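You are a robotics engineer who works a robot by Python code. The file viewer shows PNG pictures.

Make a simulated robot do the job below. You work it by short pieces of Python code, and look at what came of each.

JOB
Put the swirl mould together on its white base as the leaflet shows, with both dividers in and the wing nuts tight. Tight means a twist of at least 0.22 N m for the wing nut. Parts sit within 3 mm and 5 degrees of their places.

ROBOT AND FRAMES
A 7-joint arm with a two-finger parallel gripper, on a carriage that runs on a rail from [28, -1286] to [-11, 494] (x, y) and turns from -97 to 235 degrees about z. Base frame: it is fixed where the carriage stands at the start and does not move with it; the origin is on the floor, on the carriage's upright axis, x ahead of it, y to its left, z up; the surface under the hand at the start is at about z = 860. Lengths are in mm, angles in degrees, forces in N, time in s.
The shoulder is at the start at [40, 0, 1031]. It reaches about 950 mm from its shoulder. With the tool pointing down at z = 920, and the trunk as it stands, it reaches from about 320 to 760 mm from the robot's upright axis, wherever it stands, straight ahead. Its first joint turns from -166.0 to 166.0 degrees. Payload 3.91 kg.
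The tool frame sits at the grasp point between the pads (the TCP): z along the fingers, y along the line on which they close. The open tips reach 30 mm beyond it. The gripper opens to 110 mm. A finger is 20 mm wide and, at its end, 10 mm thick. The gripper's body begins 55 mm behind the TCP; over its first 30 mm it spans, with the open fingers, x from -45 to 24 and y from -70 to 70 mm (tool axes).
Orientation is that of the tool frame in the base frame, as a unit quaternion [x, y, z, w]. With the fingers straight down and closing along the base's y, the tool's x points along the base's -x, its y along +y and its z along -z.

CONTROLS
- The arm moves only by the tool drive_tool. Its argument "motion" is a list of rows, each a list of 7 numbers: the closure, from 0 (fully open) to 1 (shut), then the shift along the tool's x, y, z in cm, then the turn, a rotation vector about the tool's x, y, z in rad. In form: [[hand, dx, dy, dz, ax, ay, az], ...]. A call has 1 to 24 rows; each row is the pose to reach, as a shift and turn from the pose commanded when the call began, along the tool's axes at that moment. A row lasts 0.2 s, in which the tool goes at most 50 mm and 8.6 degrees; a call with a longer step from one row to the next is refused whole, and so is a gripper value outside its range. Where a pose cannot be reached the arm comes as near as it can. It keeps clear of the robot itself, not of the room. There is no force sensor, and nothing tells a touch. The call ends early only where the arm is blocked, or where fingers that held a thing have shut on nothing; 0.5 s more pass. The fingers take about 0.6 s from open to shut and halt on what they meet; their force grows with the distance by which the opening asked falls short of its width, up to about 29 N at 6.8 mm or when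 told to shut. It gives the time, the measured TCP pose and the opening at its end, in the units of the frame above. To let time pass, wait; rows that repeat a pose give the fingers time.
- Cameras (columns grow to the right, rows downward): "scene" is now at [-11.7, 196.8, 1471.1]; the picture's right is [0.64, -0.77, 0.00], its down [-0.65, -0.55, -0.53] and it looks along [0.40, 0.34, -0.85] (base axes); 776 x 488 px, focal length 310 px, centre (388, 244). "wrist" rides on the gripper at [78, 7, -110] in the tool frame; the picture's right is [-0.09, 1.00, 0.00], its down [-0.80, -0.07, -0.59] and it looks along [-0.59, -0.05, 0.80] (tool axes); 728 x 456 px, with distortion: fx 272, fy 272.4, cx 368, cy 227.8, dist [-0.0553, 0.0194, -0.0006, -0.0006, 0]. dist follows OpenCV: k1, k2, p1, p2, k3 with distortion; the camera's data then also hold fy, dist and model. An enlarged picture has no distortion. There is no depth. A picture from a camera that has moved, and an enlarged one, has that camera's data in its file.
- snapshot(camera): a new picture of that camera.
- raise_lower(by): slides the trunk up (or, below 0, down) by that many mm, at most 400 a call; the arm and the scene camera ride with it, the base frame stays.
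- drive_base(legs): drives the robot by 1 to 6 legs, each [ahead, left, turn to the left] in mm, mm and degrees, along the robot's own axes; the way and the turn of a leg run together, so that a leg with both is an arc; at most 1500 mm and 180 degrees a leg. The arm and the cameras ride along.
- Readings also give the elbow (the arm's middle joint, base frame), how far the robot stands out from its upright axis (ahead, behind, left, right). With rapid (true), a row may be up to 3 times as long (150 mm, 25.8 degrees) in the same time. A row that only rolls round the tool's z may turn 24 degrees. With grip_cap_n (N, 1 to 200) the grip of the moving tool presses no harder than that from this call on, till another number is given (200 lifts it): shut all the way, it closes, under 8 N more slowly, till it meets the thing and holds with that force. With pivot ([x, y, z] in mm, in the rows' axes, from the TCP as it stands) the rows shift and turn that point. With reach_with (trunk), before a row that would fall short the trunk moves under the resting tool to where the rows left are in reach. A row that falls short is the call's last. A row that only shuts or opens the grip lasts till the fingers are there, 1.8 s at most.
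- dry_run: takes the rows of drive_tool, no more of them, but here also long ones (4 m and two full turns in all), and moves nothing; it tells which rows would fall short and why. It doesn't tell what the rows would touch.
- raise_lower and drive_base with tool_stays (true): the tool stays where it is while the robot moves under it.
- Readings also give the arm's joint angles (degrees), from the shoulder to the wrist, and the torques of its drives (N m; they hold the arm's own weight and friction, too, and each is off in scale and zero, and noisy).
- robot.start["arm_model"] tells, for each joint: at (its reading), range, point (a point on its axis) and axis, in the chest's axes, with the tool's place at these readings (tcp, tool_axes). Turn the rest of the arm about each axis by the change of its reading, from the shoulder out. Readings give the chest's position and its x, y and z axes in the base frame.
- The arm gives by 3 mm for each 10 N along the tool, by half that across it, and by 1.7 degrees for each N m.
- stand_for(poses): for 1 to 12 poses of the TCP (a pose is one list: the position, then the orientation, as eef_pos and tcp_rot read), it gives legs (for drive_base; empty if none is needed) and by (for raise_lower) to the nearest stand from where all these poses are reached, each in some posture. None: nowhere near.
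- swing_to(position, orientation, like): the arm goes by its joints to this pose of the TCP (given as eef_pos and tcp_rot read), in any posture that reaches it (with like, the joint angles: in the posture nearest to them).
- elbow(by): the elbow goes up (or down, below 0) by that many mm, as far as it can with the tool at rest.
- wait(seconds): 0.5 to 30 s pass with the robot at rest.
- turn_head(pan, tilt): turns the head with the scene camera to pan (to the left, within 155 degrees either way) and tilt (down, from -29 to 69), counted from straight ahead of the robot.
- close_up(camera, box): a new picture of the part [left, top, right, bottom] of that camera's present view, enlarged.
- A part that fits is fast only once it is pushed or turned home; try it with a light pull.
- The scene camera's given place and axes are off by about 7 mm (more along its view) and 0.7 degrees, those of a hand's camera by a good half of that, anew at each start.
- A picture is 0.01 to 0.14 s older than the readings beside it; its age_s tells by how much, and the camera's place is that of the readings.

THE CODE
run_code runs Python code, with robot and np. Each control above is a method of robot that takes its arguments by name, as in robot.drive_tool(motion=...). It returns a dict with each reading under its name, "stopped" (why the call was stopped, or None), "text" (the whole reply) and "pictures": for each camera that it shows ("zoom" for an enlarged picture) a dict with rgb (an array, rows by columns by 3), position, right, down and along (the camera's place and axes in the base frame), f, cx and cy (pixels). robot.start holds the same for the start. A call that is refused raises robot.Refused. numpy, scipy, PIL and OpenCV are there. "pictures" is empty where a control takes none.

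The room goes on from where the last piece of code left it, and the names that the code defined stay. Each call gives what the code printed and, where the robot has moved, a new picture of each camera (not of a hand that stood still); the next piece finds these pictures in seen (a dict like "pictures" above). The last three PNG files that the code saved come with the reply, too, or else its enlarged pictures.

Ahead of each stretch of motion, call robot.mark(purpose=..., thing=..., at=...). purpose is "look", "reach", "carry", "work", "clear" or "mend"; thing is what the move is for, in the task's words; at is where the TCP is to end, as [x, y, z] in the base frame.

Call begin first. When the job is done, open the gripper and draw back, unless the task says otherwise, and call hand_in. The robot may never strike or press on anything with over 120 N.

Request:
begin()

```text
The code runs in /workdir/runs/start0.
t: 0.0
eef_pos: [458.8, 75.7, 1147.3]
tcp_rot: [0.0, 1.0, 0.0, 0.001]
grip_width: 110.1
joint angles: [-6.7, 4.5, 3.8, 100.2, -0.3, 75.3, 10.6]
joint torques: [-0.44, -10.36, 0.92, -7.23, -0.04, 0.03, -0.1]
elbow: [105.4, 10.3, 1406.6]
trunk travel left (down, up): [-476.0, 114.0]
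robot x, y, heading: [-4.0, 0.7, -0.1]
stands out: [504.0, 209.0, 706.0, 1499.0]
chest position: [0.5, -1.4, 1031.6]
chest axes: [[1.0, 0.0, 0.0], [0.0, 1.0, 0.0], [0.0, 0.0, 1.0]]
head pan, tilt: [40.0, 58.3]
at 0 s; pictures: scene, wrist
```

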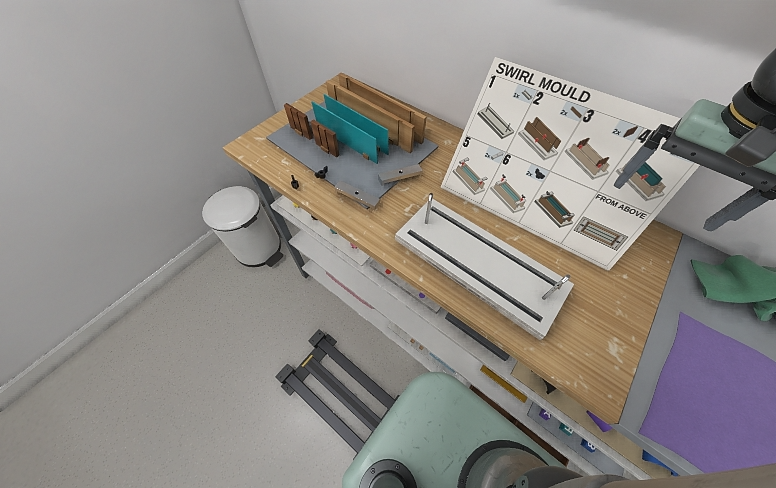

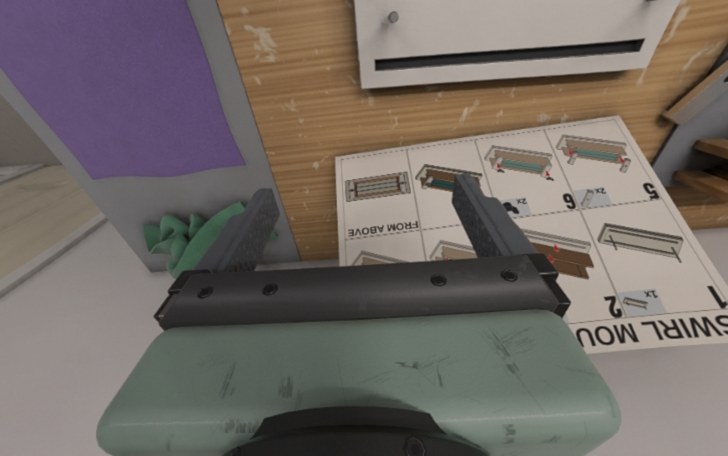

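```python
from PIL import Image
import json
def save(p,name):
    Image.fromarray(p['rgb']).save(name)
print(robot.start.keys())
print(robot.start['text'])
print(robot.start['arm_model'])
for k,v in robot.start['pictures'].items():
    print(k,{a:b for a,b in v.items() if a!='rgb'})
r=robot.close_up(camera='scene',box=[430,50,700,275]); save(r['pictures']['zoom'],'a.png'); print(r['pictures']['zoom']['rgb'].shape)
r=robot.close_up(camera='scene',box=[260,60,450,220]); save(r['pictures']['zoom'],'b.png')
r=robot.close_up(camera='scene',box=[385,180,590,345]); save(r['pictures']['zoom'],'c.png')
```

```text
dict_keys(['stopped', 'text', 't', 'eef_pos', 'tcp_rot', 'grip_width', 'joint angles', 'joint torques', 'elbow', 'trunk travel left (down, up)', 'robot x, y, heading', 'stands out', 'chest position', 'chest axes', 'head pan, tilt', 'pictures', 'arm_model'])
t: 0.0
eef_pos: [458.8, 75.7, 1147.3]
tcp_rot: [0.0, 1.0, 0.0, 0.001]
grip_width: 110.1
joint angles: [-6.7, 4.5, 3.8, 100.2, -0.3, 75.3, 10.6]
joint torques: [-0.44, -10.36, 0.92, -7.23, -0.04, 0.03, -0.1]
elbow: [105.4, 10.3, 1406.6]
trunk travel left (down, up): [-476.0, 114.0]
robot x, y, heading: [-4.0, 0.7, -0.1]
stands out: [504.0, 209.0, 706.0, 1499.0]
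chest position: [0.5, -1.4, 1031.6]
chest axes: [[1.0, 0.0, 0.0], [0.0, 1.0, 0.0], [0.0, 0.0, 1.0]]
head pan, tilt: [40.0, 58.3]
{'at': [-6.69, 4.55, 3.8, 100.19, -0.32, 75.26, 10.56], 'range': [[-164.0, 164.0], [-84.0, 118.0], [-147.0, 147.0], [2.0, 147.0], [-164.0, 164.0], [-115.0, 115.0], [-172.0, 172.0]], 'point': [[40.0, 0.0, -160.0], [40.0, 0.0, 0.0], [49.0, 1.1, 113.6], [107.0, 10.4, 375.8], [226.0, 32.3, 383.1], [458.7, 75.7, 320.8], [458.8, 75.7, 250.8]], 'axis': [[0.0, 0.0, -1.0], [-0.1164, 0.9932, 0.0], [0.0788, 0.0092, 0.9968], [-0.1819, 0.9833, 0.0053], [0.9508, 0.1772, -0.2543], [-0.1833, 0.9831, -0.0001], [0.0001, -0.0001, -1.0]], 'slides': [False, False, False, False, False, False, False], 'tcp': [458.8, 75.7, 115.8], 'tool_axes': [[-1.0, 0.0001, -0.0001], [0.0001, 1.0, -0.0001], [0.0001, -0.0001, -1.0]]}
scene {'position': array([ -11.7,  196.8, 1471.1]), 'right': array([ 0.643 , -0.7659,  0.    ]), 'down': array([-0.6518, -0.5472, -0.5251]), 'along': array([ 0.4022,  0.3376, -0.851 ]), 'f': 309.5, 'cx': 388.0, 'cy': 244.0, 'age_s': 0.026}
wrist {'position': array([ 381.3,   82.3, 1257.6]), 'right': array([ 0.0883,  0.9961, -0.0028]), 'down': array([ 0.8012, -0.0694,  0.5943]), 'along': array([ 0.5918, -0.0547, -0.8042]), 'f': 272.0, 'cx': 368.0, 'cy': 227.8, 'fy': 272.4, 'dist': array([-0.0553,  0.0194, -0.0006, -0.0006,  0.    ]), 'model': 'radial', 'age_s': 0.05}
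(488, 776, 3)
at 0 s; pictures: a.png, b.png, c.png
```

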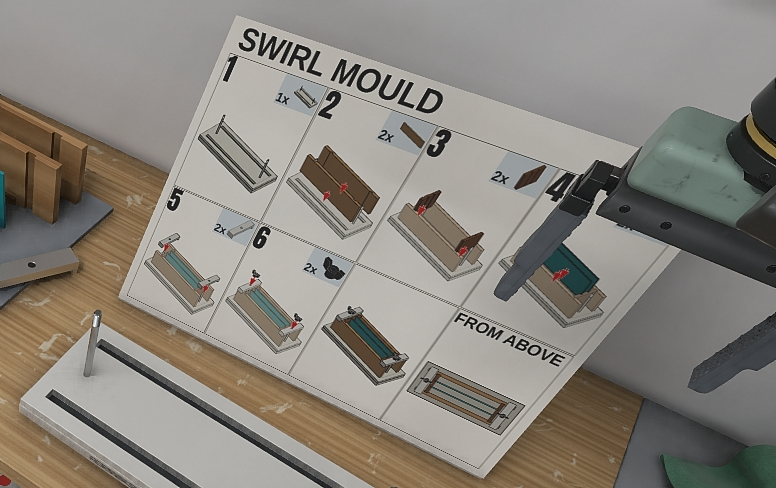

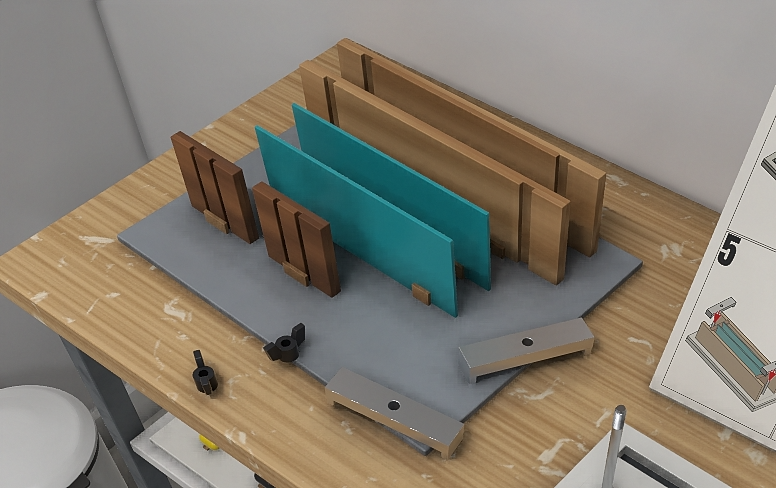

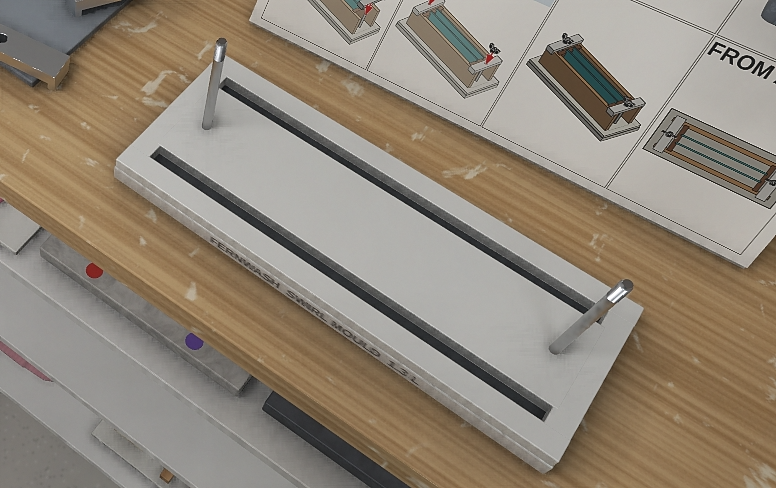

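```python
def zoom(cam,box,name=None):
    r=robot.close_up(camera=cam,box=[float(x) for x in box]); p=r['pictures']['zoom']
    if name: save(p,name)
    return p
p=zoom('scene',[465,75,595,175],'a.png'); print({a:b for a,b in p.items() if a!='rgb'})
p=zoom('scene',[555,110,685,210],'b.png')
p=zoom('scene',[440,135,560,220],'c.png')
```

```text
{'position': array([ -11.7,  196.8, 1471.1]), 'right': array([ 0.643 , -0.7659,  0.    ]), 'down': array([-0.6518, -0.5472, -0.5251]), 'along': array([ 0.4022,  0.3376, -0.851 ]), 'f': 1510.3, 'cx': -305.0, 'cy': 824.7, 'age_s': 0.026}
at 0 s; pictures: a.png, b.png, c.png
```

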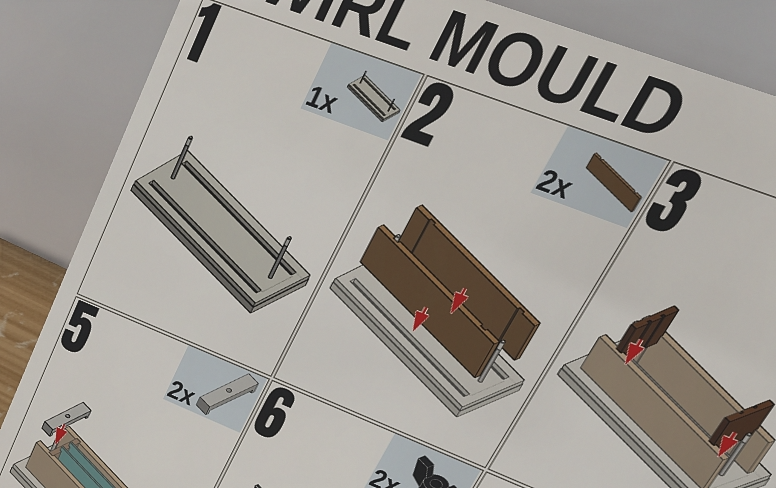

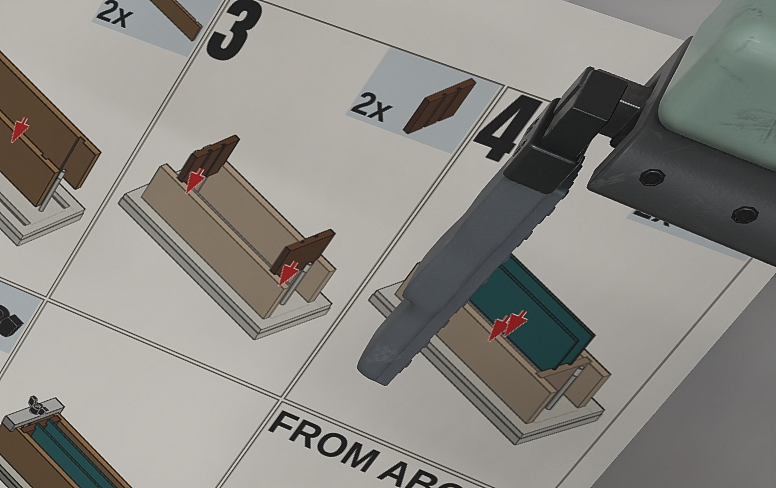

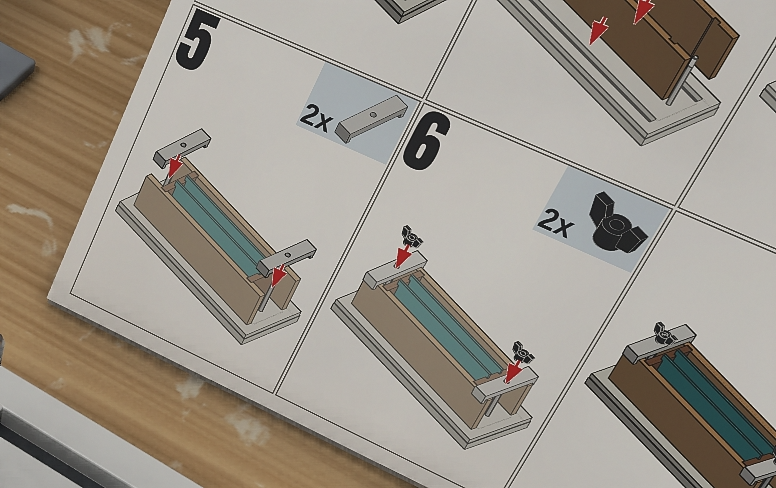

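```python
p=zoom('scene',[525,180,645,260],'a.png')
p=zoom('wrist',[335,140,495,240],'b.png')
p=zoom('wrist',[475,110,655,225],'c.png')
```

```text
at 0 s; pictures: a.png, b.png, c.png
```

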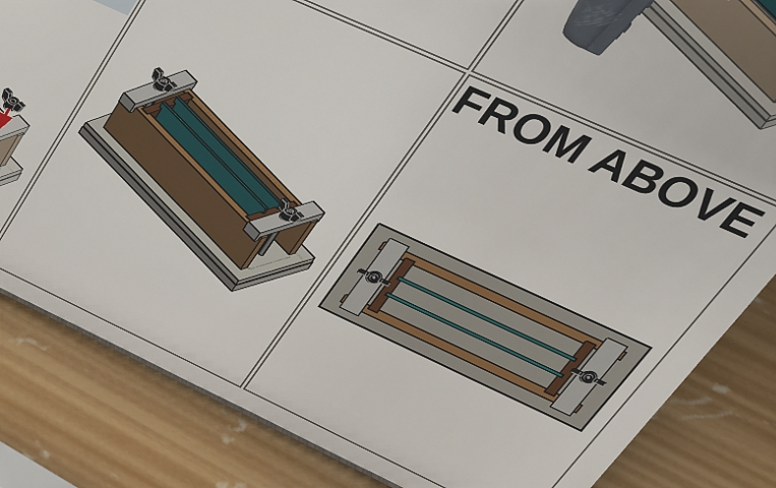

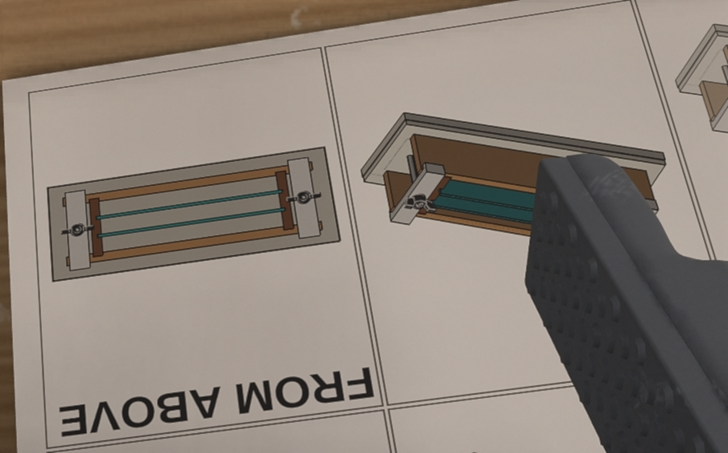

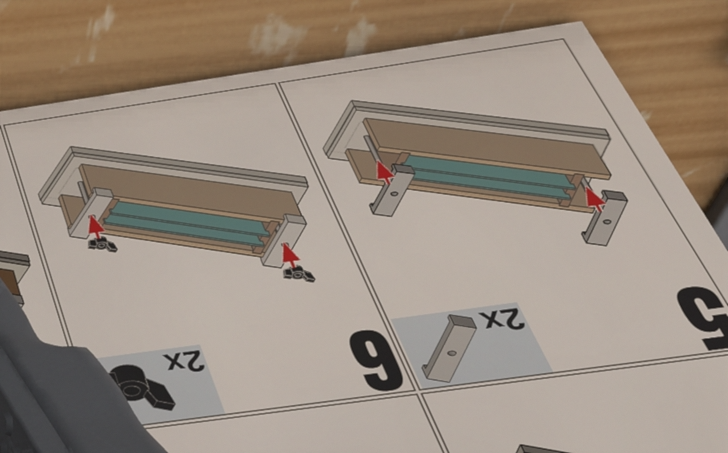

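```python
Z={}
Z['bL']=zoom('scene',[385,185,485,265],'a.png')
Z['bR']=zoom('scene',[495,265,595,345],'b.png')
Z['w0']=zoom('wrist',[340,0,680,130],'c.png')
for k in Z: print(k,{a:b for a,b in Z[k].items() if a!='rgb'})
```

```text
bL {'position': array([ -11.7,  196.8, 1471.1]), 'right': array([ 0.643 , -0.7659,  0.    ]), 'down': array([-0.6518, -0.5472, -0.5251]), 'along': array([ 0.4022,  0.3376, -0.851 ]), 'f': 1887.8, 'cx': 101.3, 'cy': 359.9, 'age_s': 0.026}
bR {'position': array([ -11.7,  196.8, 1471.1]), 'right': array([ 0.643 , -0.7659,  0.    ]), 'down': array([-0.6518, -0.5472, -0.5251]), 'along': array([ 0.4022,  0.3376, -0.851 ]), 'f': 1887.8, 'cx': -569.7, 'cy': -128.1, 'age_s': 0.026}
w0 {'position': array([ 381.3,   82.3, 1257.6]), 'right': array([ 0.0883,  0.9961, -0.0028]), 'down': array([ 0.8012, -0.0694,  0.5943]), 'along': array([ 0.5918, -0.0547, -0.8042]), 'f': 559.3, 'cx': 59.0, 'cy': 490.7, 'age_s': 0.05}
at 0 s; pictures: a.png, b.png, c.png
```

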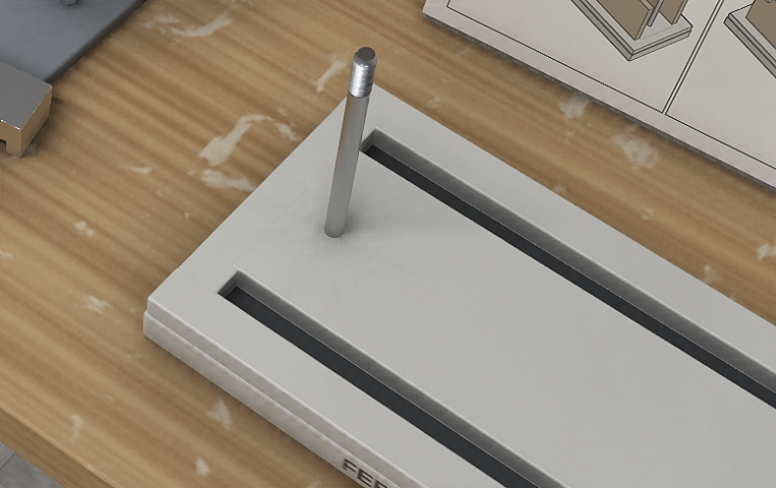

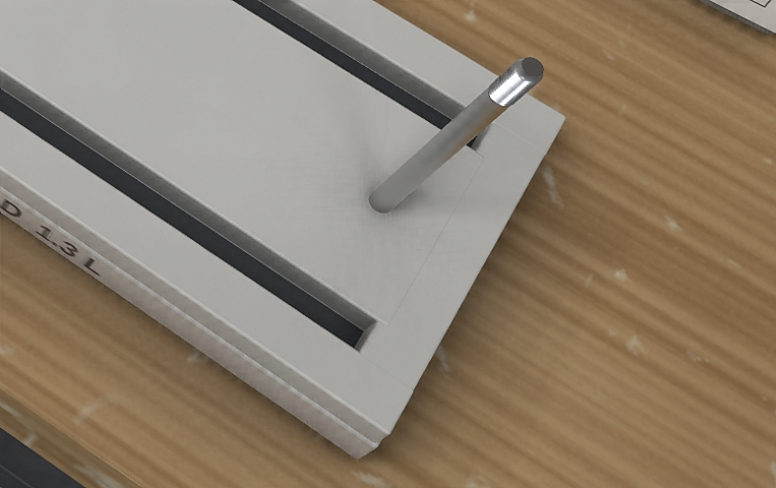

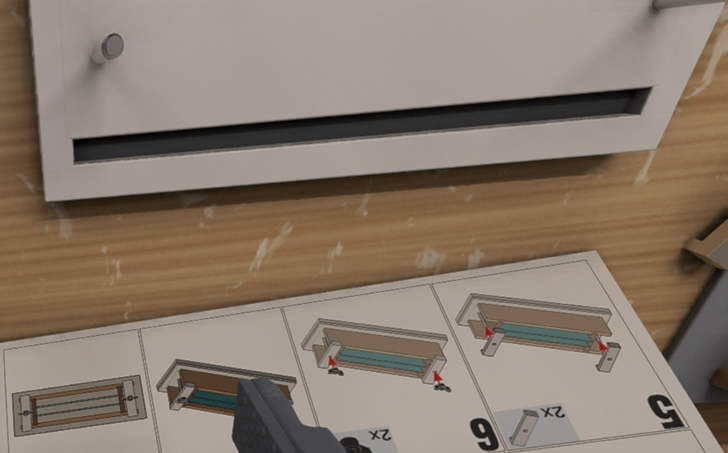

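```python
import cv2
from scipy.spatial.transform import Rotation as Rot
from scipy.optimize import least_squares
np.set_printoptions(precision=2,suppress=True,linewidth=160)
def camR(p): 
    M=np.array([p['right'],p['down'],p['along']]).T
    u,s,vt=np.linalg.svd(M); return u@vt
def ray(p,uv):
    if 'dist' in p and p.get('dist') is not None:
        K=np.array([[p['f'],0,p['cx']],[0,p['fy'],p['cy']],[0,0,1]])
        xy=cv2.undistortPoints(np.array([[uv]],float),K,np.array(p['dist']))[0,0]
    else:
        xy=[(uv[0]-p['cx'])/p['f'],(uv[1]-p['cy'])/p.get('fy',p['f'])]
    d=camR(p)@np.array([xy[0],xy[1],1.]); return np.array(p['position'],float),d/np.linalg.norm(d)
def onz(p,uv,z):
    o,d=ray(p,uv); return o+d*(z-o[2])/d[2]
def proj(p,X):
    X=np.atleast_2d(np.array(X,float)); c=(X-p['position'])@camR(p)
    if 'dist' in p and p.get('dist') is not None:
        K=np.array([[p['f'],0,p['cx']],[0,p['fy'],p['cy']],[0,0,1]])
        return cv2.projectPoints(c,np.zeros(3),np.zeros(3),K,np.array(p['dist']))[0][:,0]
    return np.c_[c[:,0]/c[:,2]*p['f']+p['cx'],c[:,1]/c[:,2]*p.get('fy',p['f'])+p['cy']]
def tri(*obs):
    A=np.zeros((3,3));b=np.zeros(3);rs=[]
    for p,uv in obs:
        o,d=ray(p,uv);M=np.eye(3)-np.outer(d,d);A+=M;b+=M@o;rs.append((o,M))
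    X=np.linalg.solve(A,b); return X,[round(float(np.linalg.norm(M@(X-o))),1) for o,M in rs]
print('studR top',tri((Z['bR'],(531,69)),(Z['w0'],(113,46))))
print('studR bot',tri((Z['bR'],(381,202)),(Z['w0'],(101,55))))
print('cornerFR',tri((Z['bR'],(566,119)),(Z['w0'],(45,201))))
print('studL bot',tri((Z['bL'],(335,230)),(Z['w0'],(658,3))))
print('groove FL far',tri((Z['bL'],(376,128)),(Z['w0'],(640,114))))
print('leaflet corner',tri((Z['bL'],(422,12)),(Z['w0'],(596,251))))
Z['p1']=zoom('scene',[275,65,375,145],'a.png')
Z['p2']=zoom('scene',[345,100,445,180],'b.png')
Z['p3']=zoom('scene',[280,140,400,215],'c.png')
```

```text
studR top (array([373.73, 104.94, 977.98]), [1.6, 1.6])
studR bot (array([373.82, 105.38, 876.75]), [0.8, 0.8])
cornerFR (array([441.43,  69.31, 878.11]), [2.0, 2.0])
studL bot (array([378.81, 403.74, 863.72]), [2.4, 2.4])
groove FL far (array([429.98, 420.66, 863.87]), [3.1, 3.1])
leaflet corner (array([514.76, 452.95, 838.79]), [2.8, 2.8])
at 0 s; pictures: a.png, b.png, c.png
```

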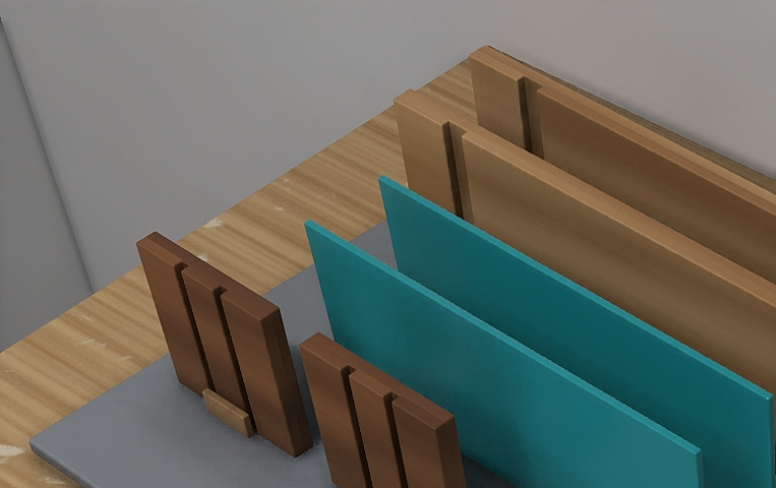

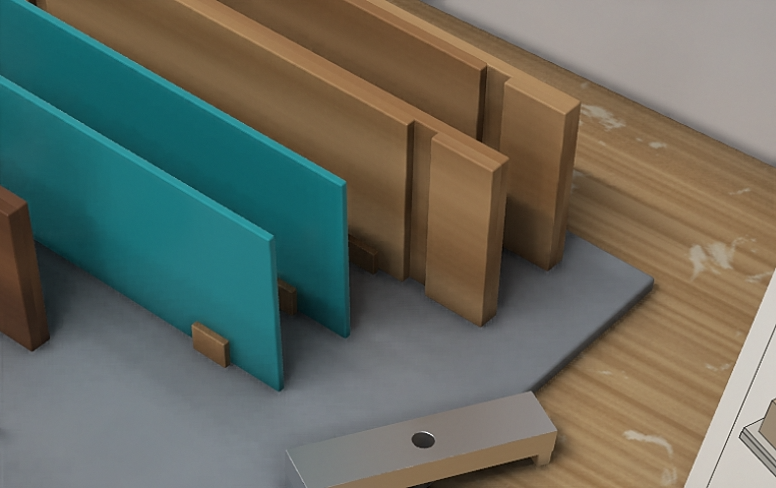

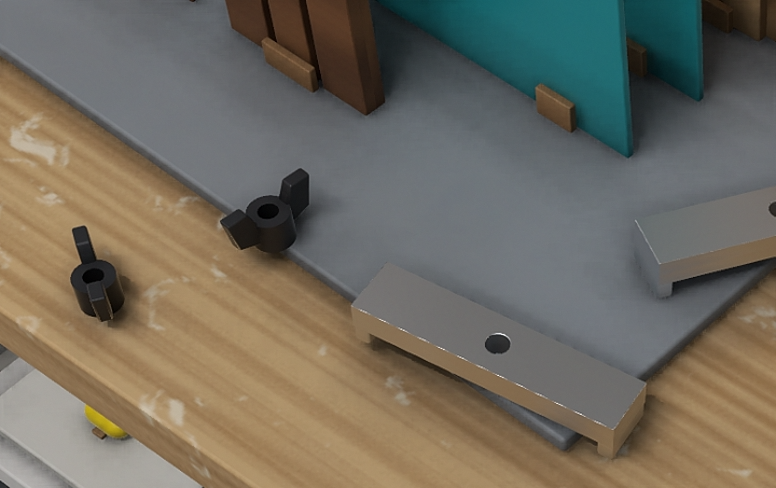

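```python
zt=858
def top_of(p,uvb,uvt,zb):
    B=onz(p,uvb,zb);o,d=ray(p,uvt)
    t=((B[:2]-o[:2])@d[:2])/(d[:2]@d[:2]);T=o+t*d;return B,T
zb=878
for n,k,uv in [('NL','bL',(149,298)),('FL','bL',(367,80)),('NR','bR',(389,433)),('FR','bR',(566,119)),
  ('gN L near','bL',(217,292)),('gN L far','bL',(239,270)),('gF L far','bL',(376,128)),('gN R near','bR',(359,351)),('gN R far','bR',(377,319)),('gF R near','bR',(477,151)),('gF R far','bR',(491,125))]:
    print(n,onz(Z[k],uv,zb))
print('studL',top_of(Z['bL'],(335,230),(366,54),zb))
print('studR',top_of(Z['bR'],(381,202),(531,69),zb))
zm=862
print('side1',top_of(Z['p2'],(482,326),(494,169),zm),top_of(Z['p2'],(497,314),(509,157),zm))
print('side2',top_of(Z['p2'],(550,270),(567,111),zm),top_of(Z['p2'],(563,259),(581,101),zm))
print('div1',top_of(Z['p2'],(279,391),(269,239),zm))
print('div2',top_of(Z['p2'],(346,338),(342,184),zm))
print('end1',top_of(Z['p1'],(297,457),(261,319),zm),top_of(Z['p1'],(179,382),(136,243),zm))
print('end2',top_of(Z['p2'],(32,351),(9,215),zm))
for z in [945]:
  print('side1 L',onz(Z['p1'],(393,99),z),onz(Z['p1'],(409,89),z))
  print('side2 L',onz(Z['p1'],(470,54),z),onz(Z['p1'],(485,45),z))
for z in [937]:
  print('div1 L',onz(Z['p1'],(304,223),z),'div2 L',onz(Z['p1'],(379,179),z))
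print('nuts',onz(Z['p3'],(93,275),874),onz(Z['p3'],(268,211),876))
print('bar1',[onz(Z['p3'],uv,877) for uv in [(352,305),(390,262),(646,383),(613,430),(497,343)]])
print('bar2',[onz(Z['p2'],uv,877) for uv in [(285,445),(532,391),(557,430),(423,439)]])
S0=robot.start['pictures']['scene'];W0=robot.start['pictures']['wrist']
print('leaflet',onz(S0,(441,187),858),onz(S0,(609,271),858))
print(tri((S0,(495,57)),(W0,(728,343))))
print('table back',onz(S0,(682,233),858),onz(S0,(466,128),858),'front',onz(S0,(223,148),858),onz(S0,(618,425),858))
```

```text
NL [301.14 435.95 878.  ]
FL [440.37 435.33 878.  ]
NR [303.36  70.79 878.  ]
FR [442.07  71.21 878.  ]
gN L near [319.75 418.01 878.  ]
gN L far [333.04 417.81 878.  ]
gF L far [422.51 418.04 878.  ]
gN R near [321.57  89.53 878.  ]
gN R far [335.05  89.75 878.  ]
gF R near [411.3   89.55 878.  ]
gF R far [423.47  89.9  878.  ]
studL (array([371.6 , 400.92, 878.  ]), array([371.47, 401.15, 980.28]))
studR (array([373.29, 106.36, 878.  ]), array([373.35, 106.61, 979.16]))
side1 (array([546.83, 583.09, 862.  ]), array([546.7 , 583.27, 947.96])) (array([557.63, 582.66, 862.  ]), array([557.21, 583.29, 947.78]))
side2 (array([597.55, 581.78, 862.  ]), array([597.24, 582.27, 948.33])) (array([607.68, 581.64, 862.  ]), array([607.39, 582.11, 947.73]))
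div1 (array([454.74, 627.41, 862.  ]), array([453.65, 628.59, 946.34]))
div2 (array([500.3 , 626.19, 862.  ]), array([499.19, 627.5 , 946.61]))
end1 (array([403.3 , 842.07, 862.  ]), array([403.46, 841.97, 937.54])) (array([403.22, 927.54, 862.  ]), array([403.59, 927.33, 937.49]))
end2 (array([401.3 , 730.89, 862.  ]), array([402.01, 730.34, 937.44]))
side1 L [551.89 910.02 945.  ] [562.82 910.18 945.  ]
side2 L [603.51 908.87 945.  ] [613.98 908.79 945.  ]
div1 L [463.98 880.02 937.  ] div2 L [510.16 878.22 937.  ]
nuts [258.42 739.54 874.  ] [326.57 709.82 876.  ]
bar1 [array([312.11, 646.64, 877.  ]), array([337.99, 651.25, 877.  ]), array([356.51, 532.12, 877.  ]), array([331.18, 526.7 , 877.  ]), array([334.48, 589.56, 877.  ])]
bar2 [array([420.4 , 593.46, 877.  ]), array([514.81, 531.57, 877.  ]), array([502.9 , 509.03, 877.  ]), array([461.39, 550.14, 877.  ])]
leaflet [502.25 446.52 858.  ] [538.24  21.1  858.  ]
(array([ 718.12,  486.32, 1086.5 ]), [1.8, 1.8])
table back [751.5  -76.08 858.  ] [746.   524.51 858.  ] front [ 221.35 1012.58  858.  ] [252.38 -95.19 858.  ]
at 0 s; pictures: none, as the robot has not moved
```

```python
import time,pickle
def mosaic(cam,box=None,k=5.0):
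    W,H=(776,488) if cam=='scene' else (728,456)
    if box is None: box=[0,0,W,H]
    tw,th=W/k,H/k
    nx=max(1,int(np.ceil((box[2]-box[0]-tw)/(tw*0.85)))+1); ny=max(1,int(np.ceil((box[3]-box[1]-th)/(th*0.85)))+1)
    xs=np.clip(np.linspace(box[0],max(box[0],box[2]-tw),nx),0,W-tw); ys=np.clip(np.linspace(box[1],max(box[1],box[3]-th),ny),0,H-th)
    T=[zoom(cam,[x,y,x+tw,y+th]) for y in ys for x in xs]
    F=(309.5 if cam=='scene' else 272.)*k
    x0=min(-t['cx']/t['f'] for t in T)*F; x1=max((W-t['cx'])/t['f'] for t in T)*F
    y0=min(-t['cy']/t['f'] for t in T)*F; y1=max((t['rgb'].shape[0]-t['cy'])/t['f'] for t in T)*F
    w,h=int(x1-x0),int(y1-y0)
    can=np.zeros((h,w,3),np.uint8); best=np.zeros((h,w),np.float32)
    for t in T:
        s=F/t['f']; hh,ww=t['rgb'].shape[:2]
        M=np.array([[s,0,(0.5-t['cx'])*s-x0],[0,s,(0.5-t['cy'])*s-y0]])
        im=cv2.warpAffine(t['rgb'],M,(w,h),flags=cv2.INTER_LINEAR)
        wt=np.minimum.outer(np.minimum(np.arange(hh),np.arange(hh)[::-1]),np.minimum(np.arange(ww),np.arange(ww)[::-1])).astype(np.float32)
        wt=cv2.warpAffine(wt,M,(w,h)); m=wt>best; can[m]=im[m]; best[m]=wt[m]
    p={a:T[0][a] for a in ('position','right','down','along')}
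    p.update(rgb=can,f=F,cx=-x0,cy=-y0,cam=cam,poss=np.array([t['position'] for t in T]))
    return p
V={}
t0=time.time()
V['s0']=mosaic('scene',[250,55,640,350]); print(time.time()-t0,V['s0']['rgb'].shape,V['s0']['poss'].std(0))
V['w0']=mosaic('wrist',[150,0,728,300]); print(time.time()-t0,V['w0']['rgb'].shape,V['w0']['poss'].std(0))
save(V['s0'],'a.png');save(V['w0'],'b.png')
def Rpsi(psi): return Rot.from_euler('z',psi,degrees=True)*Rot.from_quat([0,1,0,0])
def P(x,y,z,psi): return [float(x),float(y),float(z)]+[float(a) for a in Rpsi(psi).as_quat()]
r=robot.stand_for(poses=[P(602,745,950,90),P(602,745,1090,90),P(409,885,950,-90),P(327,253,950,-90),P(327,253,1090,-90),P(372,401,1000,0),P(372,106,1000,0),P(334,589,895,90),P(258,739,895,0),P(326,710,895,0)])
print(r['text'])
```

```text
8.077226161956787 (1475, 1950, 3) [0. 0. 0.]
22.668595552444458 (1561, 3012, 3) [0. 0. 0.]
legs: [[-10.9, 498.0, 0.0]]
by: 100.0
at 0 s; pictures: scene, wrist, a.png
```

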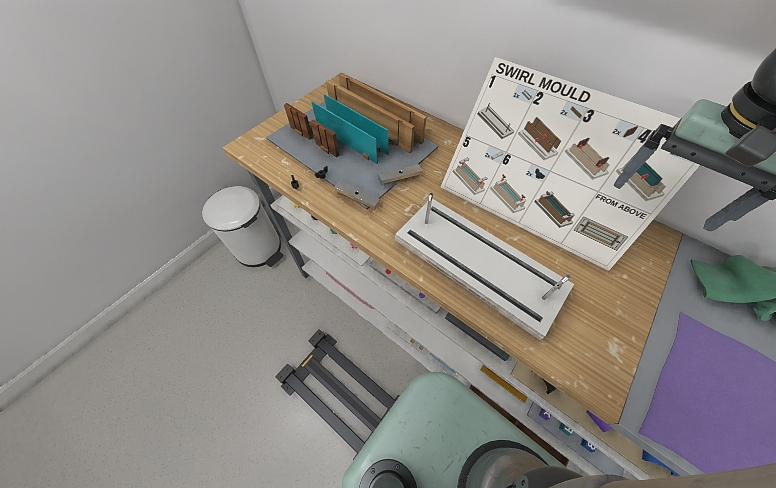

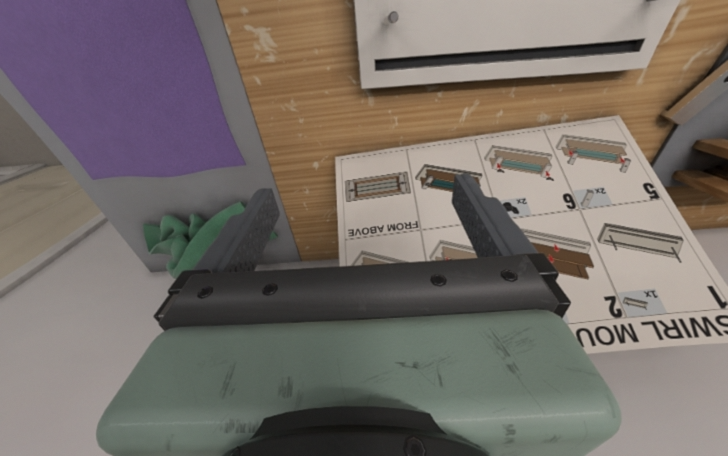

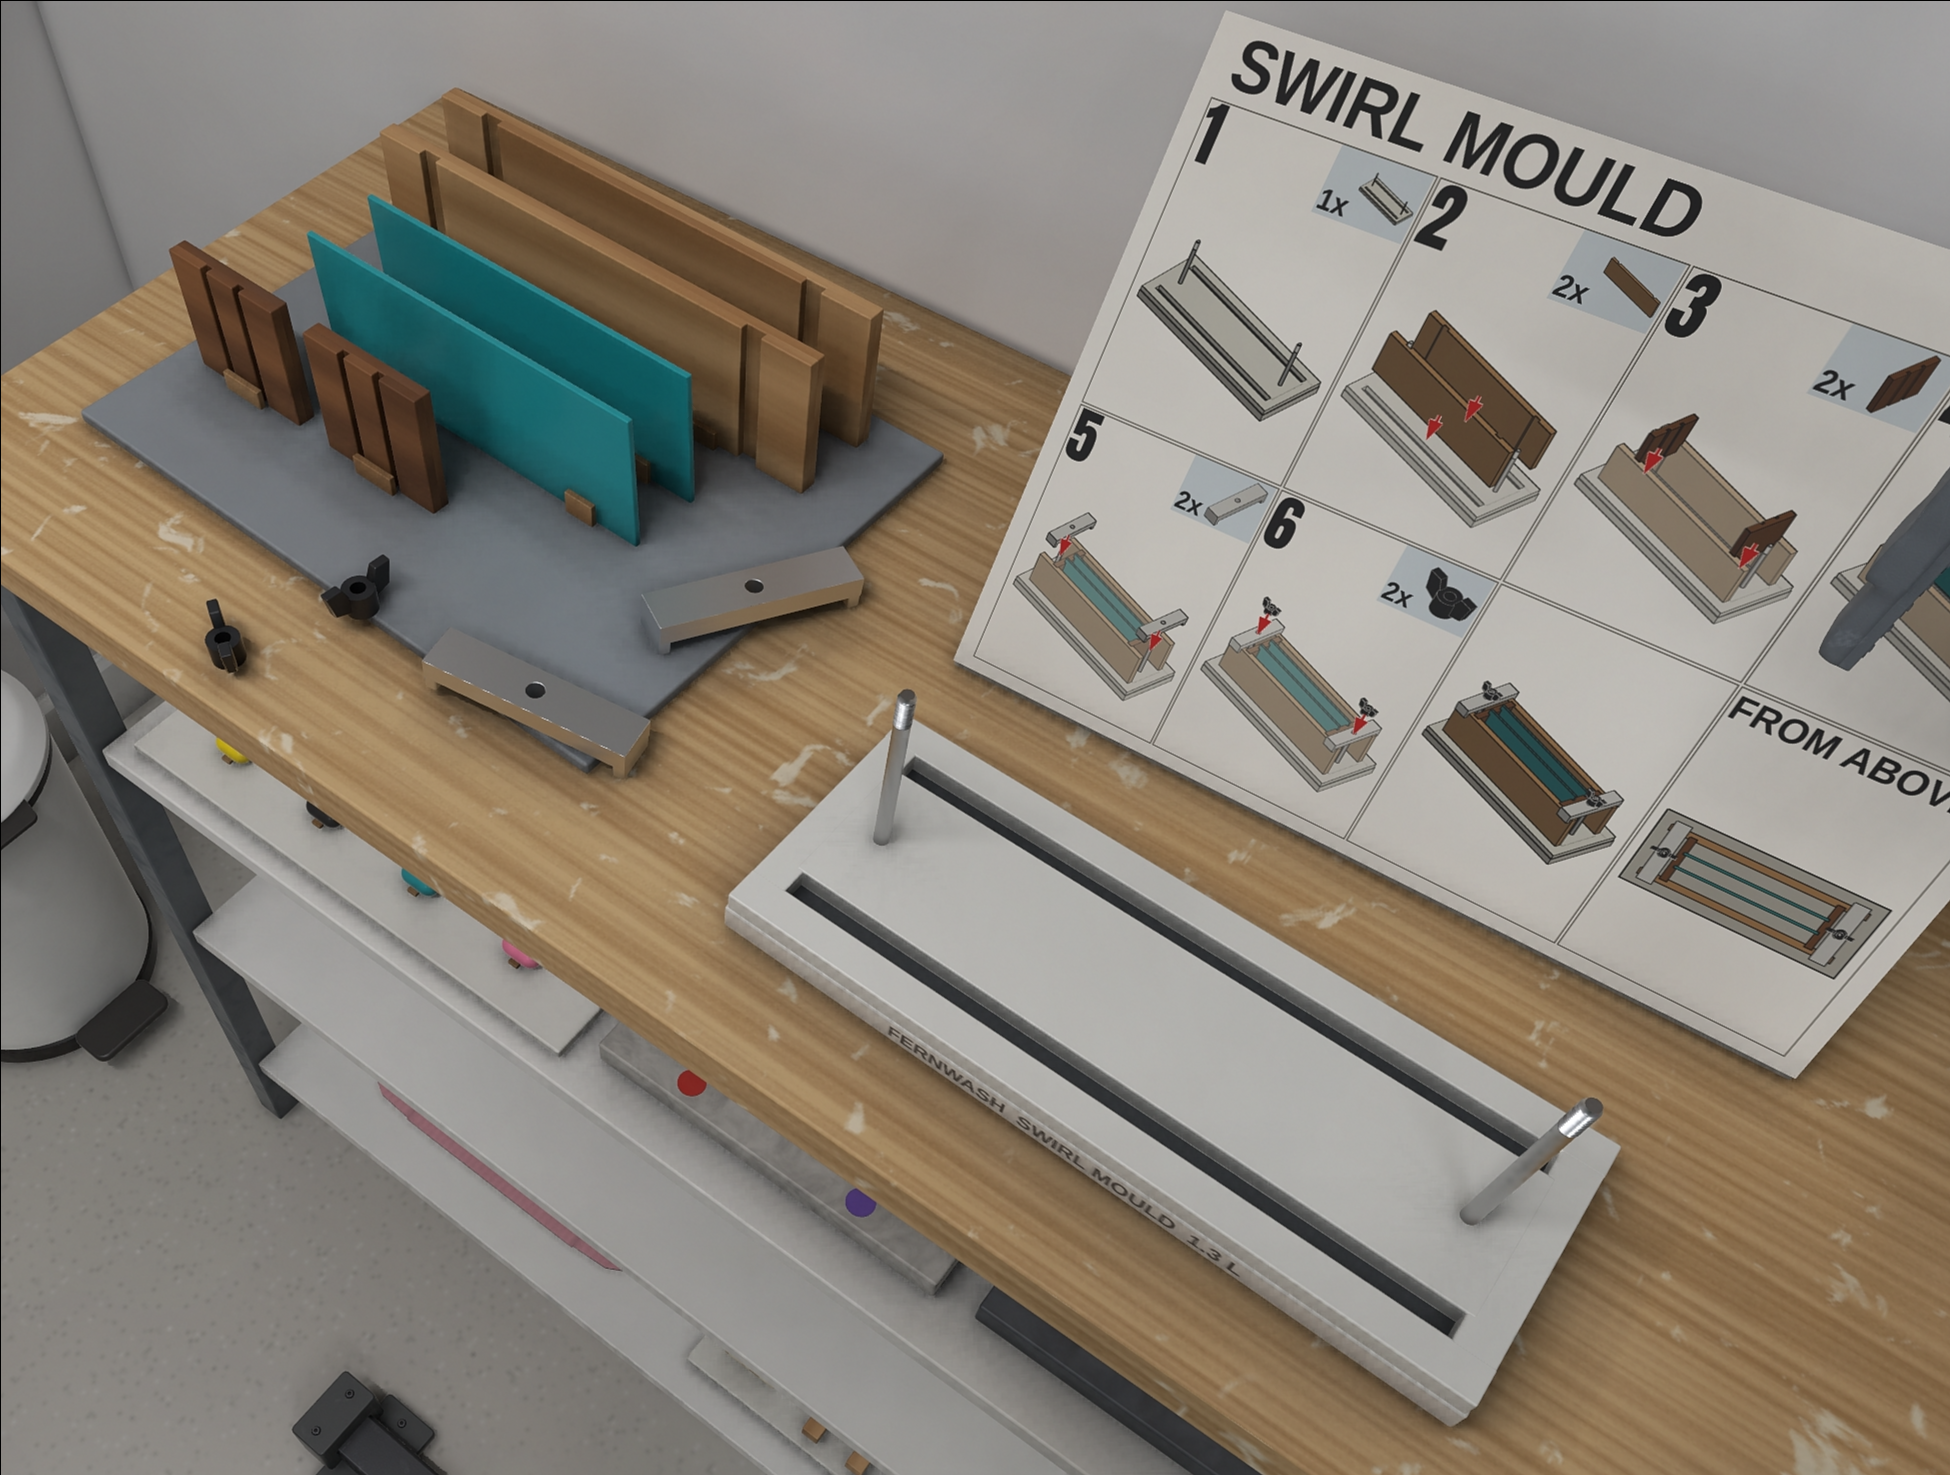

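```python
LOG=[]
class St: pass
st=St()
def upd(r,show=True):
    st.r=r; st.p=np.array(r['eef_pos'],float); st.R=Rot.from_quat(r['tcp_rot']); st.w=r['grip_width']
    LOG.append({k:v for k,v in r.items() if k not in('pictures','text')}); LOG[-1]['cmd']=(getattr(st,'cp',None),getattr(st,'cR',None))
    if show:
        print('t',r['t'],'stopped',r['stopped'],'p',st.p,'ang',angs(st.R),'w',st.w,'| cmd',st.cp,angs(st.cR))
        print('   q',r['joint angles'],'tau',r['joint torques'])
def angs(R):
    e=(R*Rot.from_quat([0,1,0,0]).inv()).as_euler('zyx',degrees=True); return np.array([e[2],e[1],e[0]])  # tilt about x, about y, psi
def sync(): st.cp=st.p.copy(); st.cR=st.R
upd(robot.start,False); sync(); st.g=0.0
for k in ('s0','w0'): V[k].update(tp=st.p.copy(),tR=st.R,rd=LOG[-1])
def clo(w): return float(np.clip(1-w/110.,0,1))
def mkrows(poses):
    rows=[]
    for p,R,g in poses:
        d=st.cR.inv().apply(np.array(p,float)-st.cp)/10; a=(st.cR.inv()*R).as_rotvec()
        rows.append([float(g)]+[float(x) for x in d]+[float(x) for x in a])
    return rows
def run(poses,show=True,**kw):
    n=int(np.ceil(len(poses)/24)); m=int(np.ceil(len(poses)/n))
    for i in range(0,len(poses),m):
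        ch=poses[i:i+m]
        r=robot.drive_tool(motion=mkrows(ch),**kw)
        st.cp=np.array(ch[-1][0],float); st.cR=ch[-1][1]; st.g=ch[-1][2]
        upd(r,show)
        if r['stopped']:
            print('STOPPED',r['text']); sync(); raise RuntimeError(r['stopped'])
    return r
def path(pts,R1=None,w=None,step=40.,rad=40.,rot=(0,1),grip=(0,1),dpsi=None,astep=8.0,ramp=2.0):
    """smooth path from the commanded pose through pts; turning over the fraction rot of the way"""
    Q=[st.cp]+[np.array(p,float) for p in pts]; D=[Q[0]]
    for i in range(1,len(Q)-1):
        a=Q[i-1]-Q[i]; b=Q[i+1]-Q[i]; la,lb=np.linalg.norm(a),np.linalg.norm(b)
        A=Q[i]+a/la*min(rad,la*(0.5 if i>1 else 0.9)); B=Q[i]+b/lb*min(rad*1.5,lb*(0.5 if i<len(Q)-2 else 0.9))
        D+=list(np.linspace(D[-1],A,60))[1:]
        D+=[(1-t)**2*A+2*t*(1-t)*Q[i]+t*t*B for t in np.linspace(0,1,40)[1:]]
    D+=list(np.linspace(D[-1],Q[-1],100))[1:]; D=np.array(D)
    ds=np.linalg.norm(np.diff(D,axis=0),axis=1)+1e-6; s=np.r_[0,np.cumsum(ds)]; u=s/s[-1]
    if R1 is None: R1=st.cR
    if dpsi is None: Rz=Rot.identity(); dpsi=0
    else: Rz=Rot.from_euler('z',dpsi,degrees=True)
    rv=((Rz*st.cR).inv()*R1).as_rotvec(); tot=abs(dpsi)+np.degrees(np.linalg.norm(rv))
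    fr=np.clip((u-rot[0])/(rot[1]-rot[0]),0,1); fg=np.clip((u-grip[0])/(grip[1]-grip[0]),0,1)
    c=np.r_[0,np.cumsum(np.maximum(ds/step,np.diff(fr)*tot/astep))]
    n=max(1,int(np.ceil(c[-1])))
    while True:
        k=np.arange(n); v=np.minimum(1,np.minimum(k+1,n-k)/(ramp+0.5))
        if v.sum()>=c[-1]: break
        n+=1
    cc=np.cumsum(v)/v.sum()*c[-1]; out=[]; g1=st.g if w is None else clo(w)
    for x in cc:
        p=np.array([np.interp(x,c,D[:,j]) for j in range(3)]); f=np.interp(x,c,fr); g=np.interp(x,c,fg)
        out.append((p,Rot.from_euler('z',dpsi*f,degrees=True)*st.cR*Rot.from_rotvec(rv*f),st.g+(g1-st.g)*g))
    return out
def cap(name,cam,box=None,k=5.0):
    p=mosaic(cam,box,k); p.update(tp=st.p.copy(),tR=st.R,rd=LOG[-1]); V[name]=p; return p
def show(p,name,box=None,maxw=1500,img=None):
    im=p['rgb'] if img is None else img
    if box is not None: im=im[max(0,int(box[1])):int(box[3]),max(0,int(box[0])):int(box[2])]
    s=min(1,maxw/im.shape[1],maxw/im.shape[0])
    if s<1: im=cv2.resize(im,None,fx=s,fy=s,interpolation=cv2.INTER_AREA)
    Image.fromarray(im).save(name); print(name,'scale',round(s,4),'box',box,'full',p['rgb'].shape)
robot.mark(purpose='reach',thing='first long side',at=[552,745,938])
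run(path([(455,165,1080)],Rpsi(90),w=36))
cap('w1','wrist',[100,0,628,290]); show(V['w1'],'a.png')
```

```text
t 3.0 stopped None p [ 456.4  164.1 1080.3] ang [-0.    0.49 90.16] w 36.2 | cmd [ 455.  165. 1080.] [-0.  0. 90.]
   q [-8.5, 10.5, 14.8, 104.1, -2.7, 66.2, -66.1] tau [-0.14, -12.64, 1.52, -7.24, 0.06, 0.1, -0.1]
a.png scale 0.5443 box None full (1510, 2756, 3)
at 3 s; pictures: scene, wrist, a.png
```

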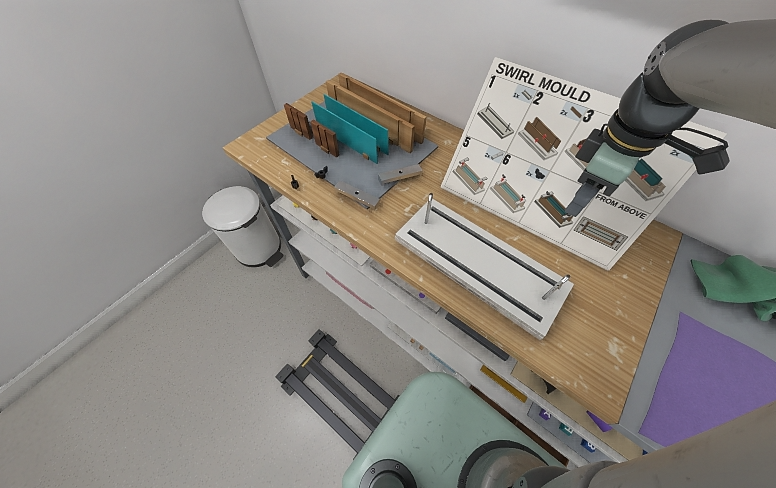

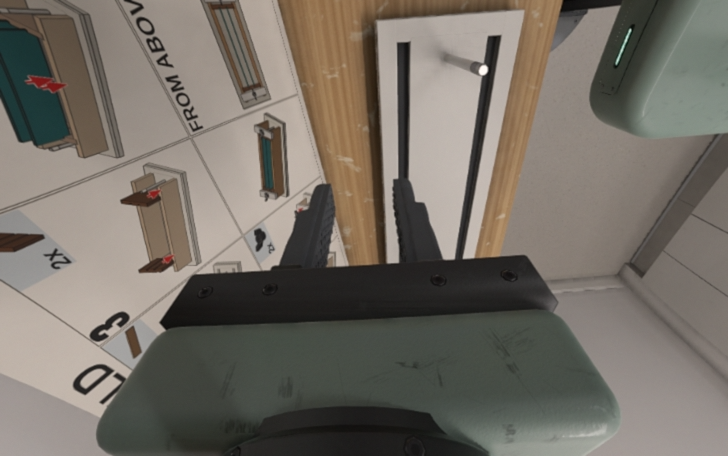

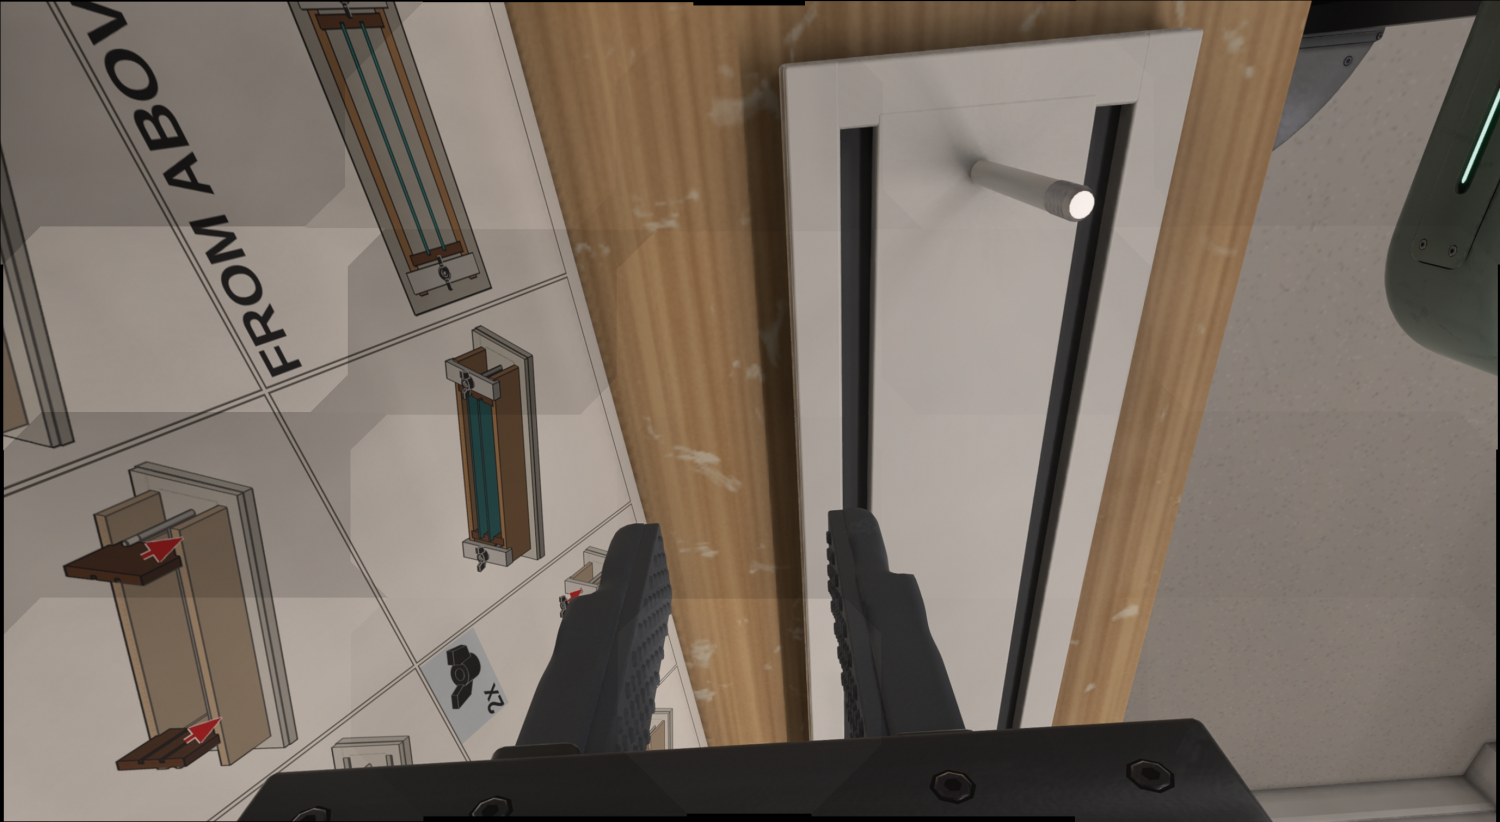

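```python
def mosaic(cam,box=None,k=5.0):
    W,H=(776,488) if cam=='scene' else (728,456)
    if box is None: box=[0,0,W,H]
    tw,th=W/k,H/k
    nx=max(1,int(np.ceil((box[2]-box[0]-tw)/(tw*0.85)))+1); ny=max(1,int(np.ceil((box[3]-box[1]-th)/(th*0.85)))+1)
    xs=np.clip(np.linspace(box[0],max(box[0],box[2]-tw),nx),0,W-tw); ys=np.clip(np.linspace(box[1],max(box[1],box[3]-th),ny),0,H-th)
    T=[zoom(cam,[x,y,x+tw,y+th]) for y in ys for x in xs]
    F=(309.5 if cam=='scene' else 272.)*k
    x0=min(-t['cx']/t['f'] for t in T)*F; x1=max((t['rgb'].shape[1]-t['cx'])/t['f'] for t in T)*F
    y0=min(-t['cy']/t['f'] for t in T)*F; y1=max((t['rgb'].shape[0]-t['cy'])/t['f'] for t in T)*F
    w,h=int(x1-x0),int(y1-y0)
    can=np.zeros((h,w,3),np.float32); ws=np.zeros((h,w),np.float32); gs=[]
    for t in T:
        s=F/t['f']; hh,ww=t['rgb'].shape[:2]
        M=np.array([[s,0,(0.5-t['cx'])*s-x0],[0,s,(0.5-t['cy'])*s-y0]])
        im=cv2.warpAffine(t['rgb'],M,(w,h),flags=cv2.INTER_LINEAR)
        wt=np.minimum.outer(np.minimum(np.arange(hh),np.arange(hh)[::-1]),np.minimum(np.arange(ww),np.arange(ww)[::-1])).astype(np.float32)
        wt=cv2.warpAffine(np.maximum(wt-1,0),M,(w,h)); ov=(wt>2)&(ws>2); g=1.
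        if ov.sum()>200: g=(can[ov]/ws[ov][:,None]).mean()/max(1,im[ov].mean())
        gs.append(g); m=wt>0; can[m]+=im[m]*g*wt[m][:,None]; ws+=wt
    can=np.clip(can/np.maximum(ws,1e-6)[...,None]/np.median(gs),0,255).astype(np.uint8)
    p={a:T[0][a] for a in ('position','right','down','along')}
    p.update(rgb=can,f=F,cx=-x0,cy=-y0,cam=cam)
    return p
cap('s1','scene',[540,100,760,240],k=6); show(V['s1'],'a.png')
AM=robot.start['arm_model']
def fk(q,chest=(0,0,1031.5)):
    R=Rot.identity(); t=np.zeros(3)
    for i in range(7):
        ax=np.array(AM['axis'][i]);ax/=np.linalg.norm(ax); pt=np.array(AM['point'][i])
        Ri=Rot.from_rotvec(ax*np.radians(q[i]-AM['at'][i])); ti=pt-Ri.apply(pt)
        t=t+R.apply(ti); R=R*Ri
    return R.apply(AM['tcp'])+t+chest, R*Rot.from_matrix(np.array(AM['tool_axes']).T)
p,R=fk(st.r['joint angles']); print(p,angs(R)); print(st.r['text'])
for k in('w0','w1'):
    v=V[k]; print(v['tR'].inv().apply(v['position']-v['tp']), (v['tR'].inv()*Rot.from_matrix(camR(v))).as_rotvec(degrees=True))
print(V['s0']['position'],V['s1']['position'],V['s0']['along'],V['s1']['along'])
```

```text
a.png scale 1 box None full (840, 1320, 3)
[ 455.11  164.62 1080.14] [ 0.01  0.48 90.27]
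t: 3.0
eef_pos: [456.4, 164.1, 1080.3]
tcp_rot: [0.708, -0.706, -0.003, 0.003]
grip_width: 36.2
joint angles: [-8.5, 10.5, 14.8, 104.1, -2.7, 66.2, -66.1]
joint torques: [-0.14, -12.64, 1.52, -7.24, 0.06, 0.1, -0.1]
elbow: [144.4, 24.6, 1400.6]
joints allow a turn about the tool's z of: [240.0, -110.0]
trunk travel left (down, up): [-476.0, 114.0]
robot x, y, heading: [-4.0, 0.7, -0.1]
stands out: [512.0, 209.0, 706.0, 1499.0]
chest position: [0.6, -1.5, 1031.6]
chest axes: [[1.0, 0.0, -0.0001], [0.0, 1.0, 0.0001], [0.0001, -0.0001, 1.0]]
head pan, tilt: [40.0, 58.3]
[  77.28    6.6  -110.45] [-27.37 -30.17  91.49]
[  78.28    6.57 -111.75] [-27.69 -30.11  91.43]
[ -11.7  196.8 1471.1] [ -11.6  196.7 1471.1] [ 0.4   0.34 -0.85] [ 0.4   0.34 -0.85]
at 3 s; pictures: a.png
```

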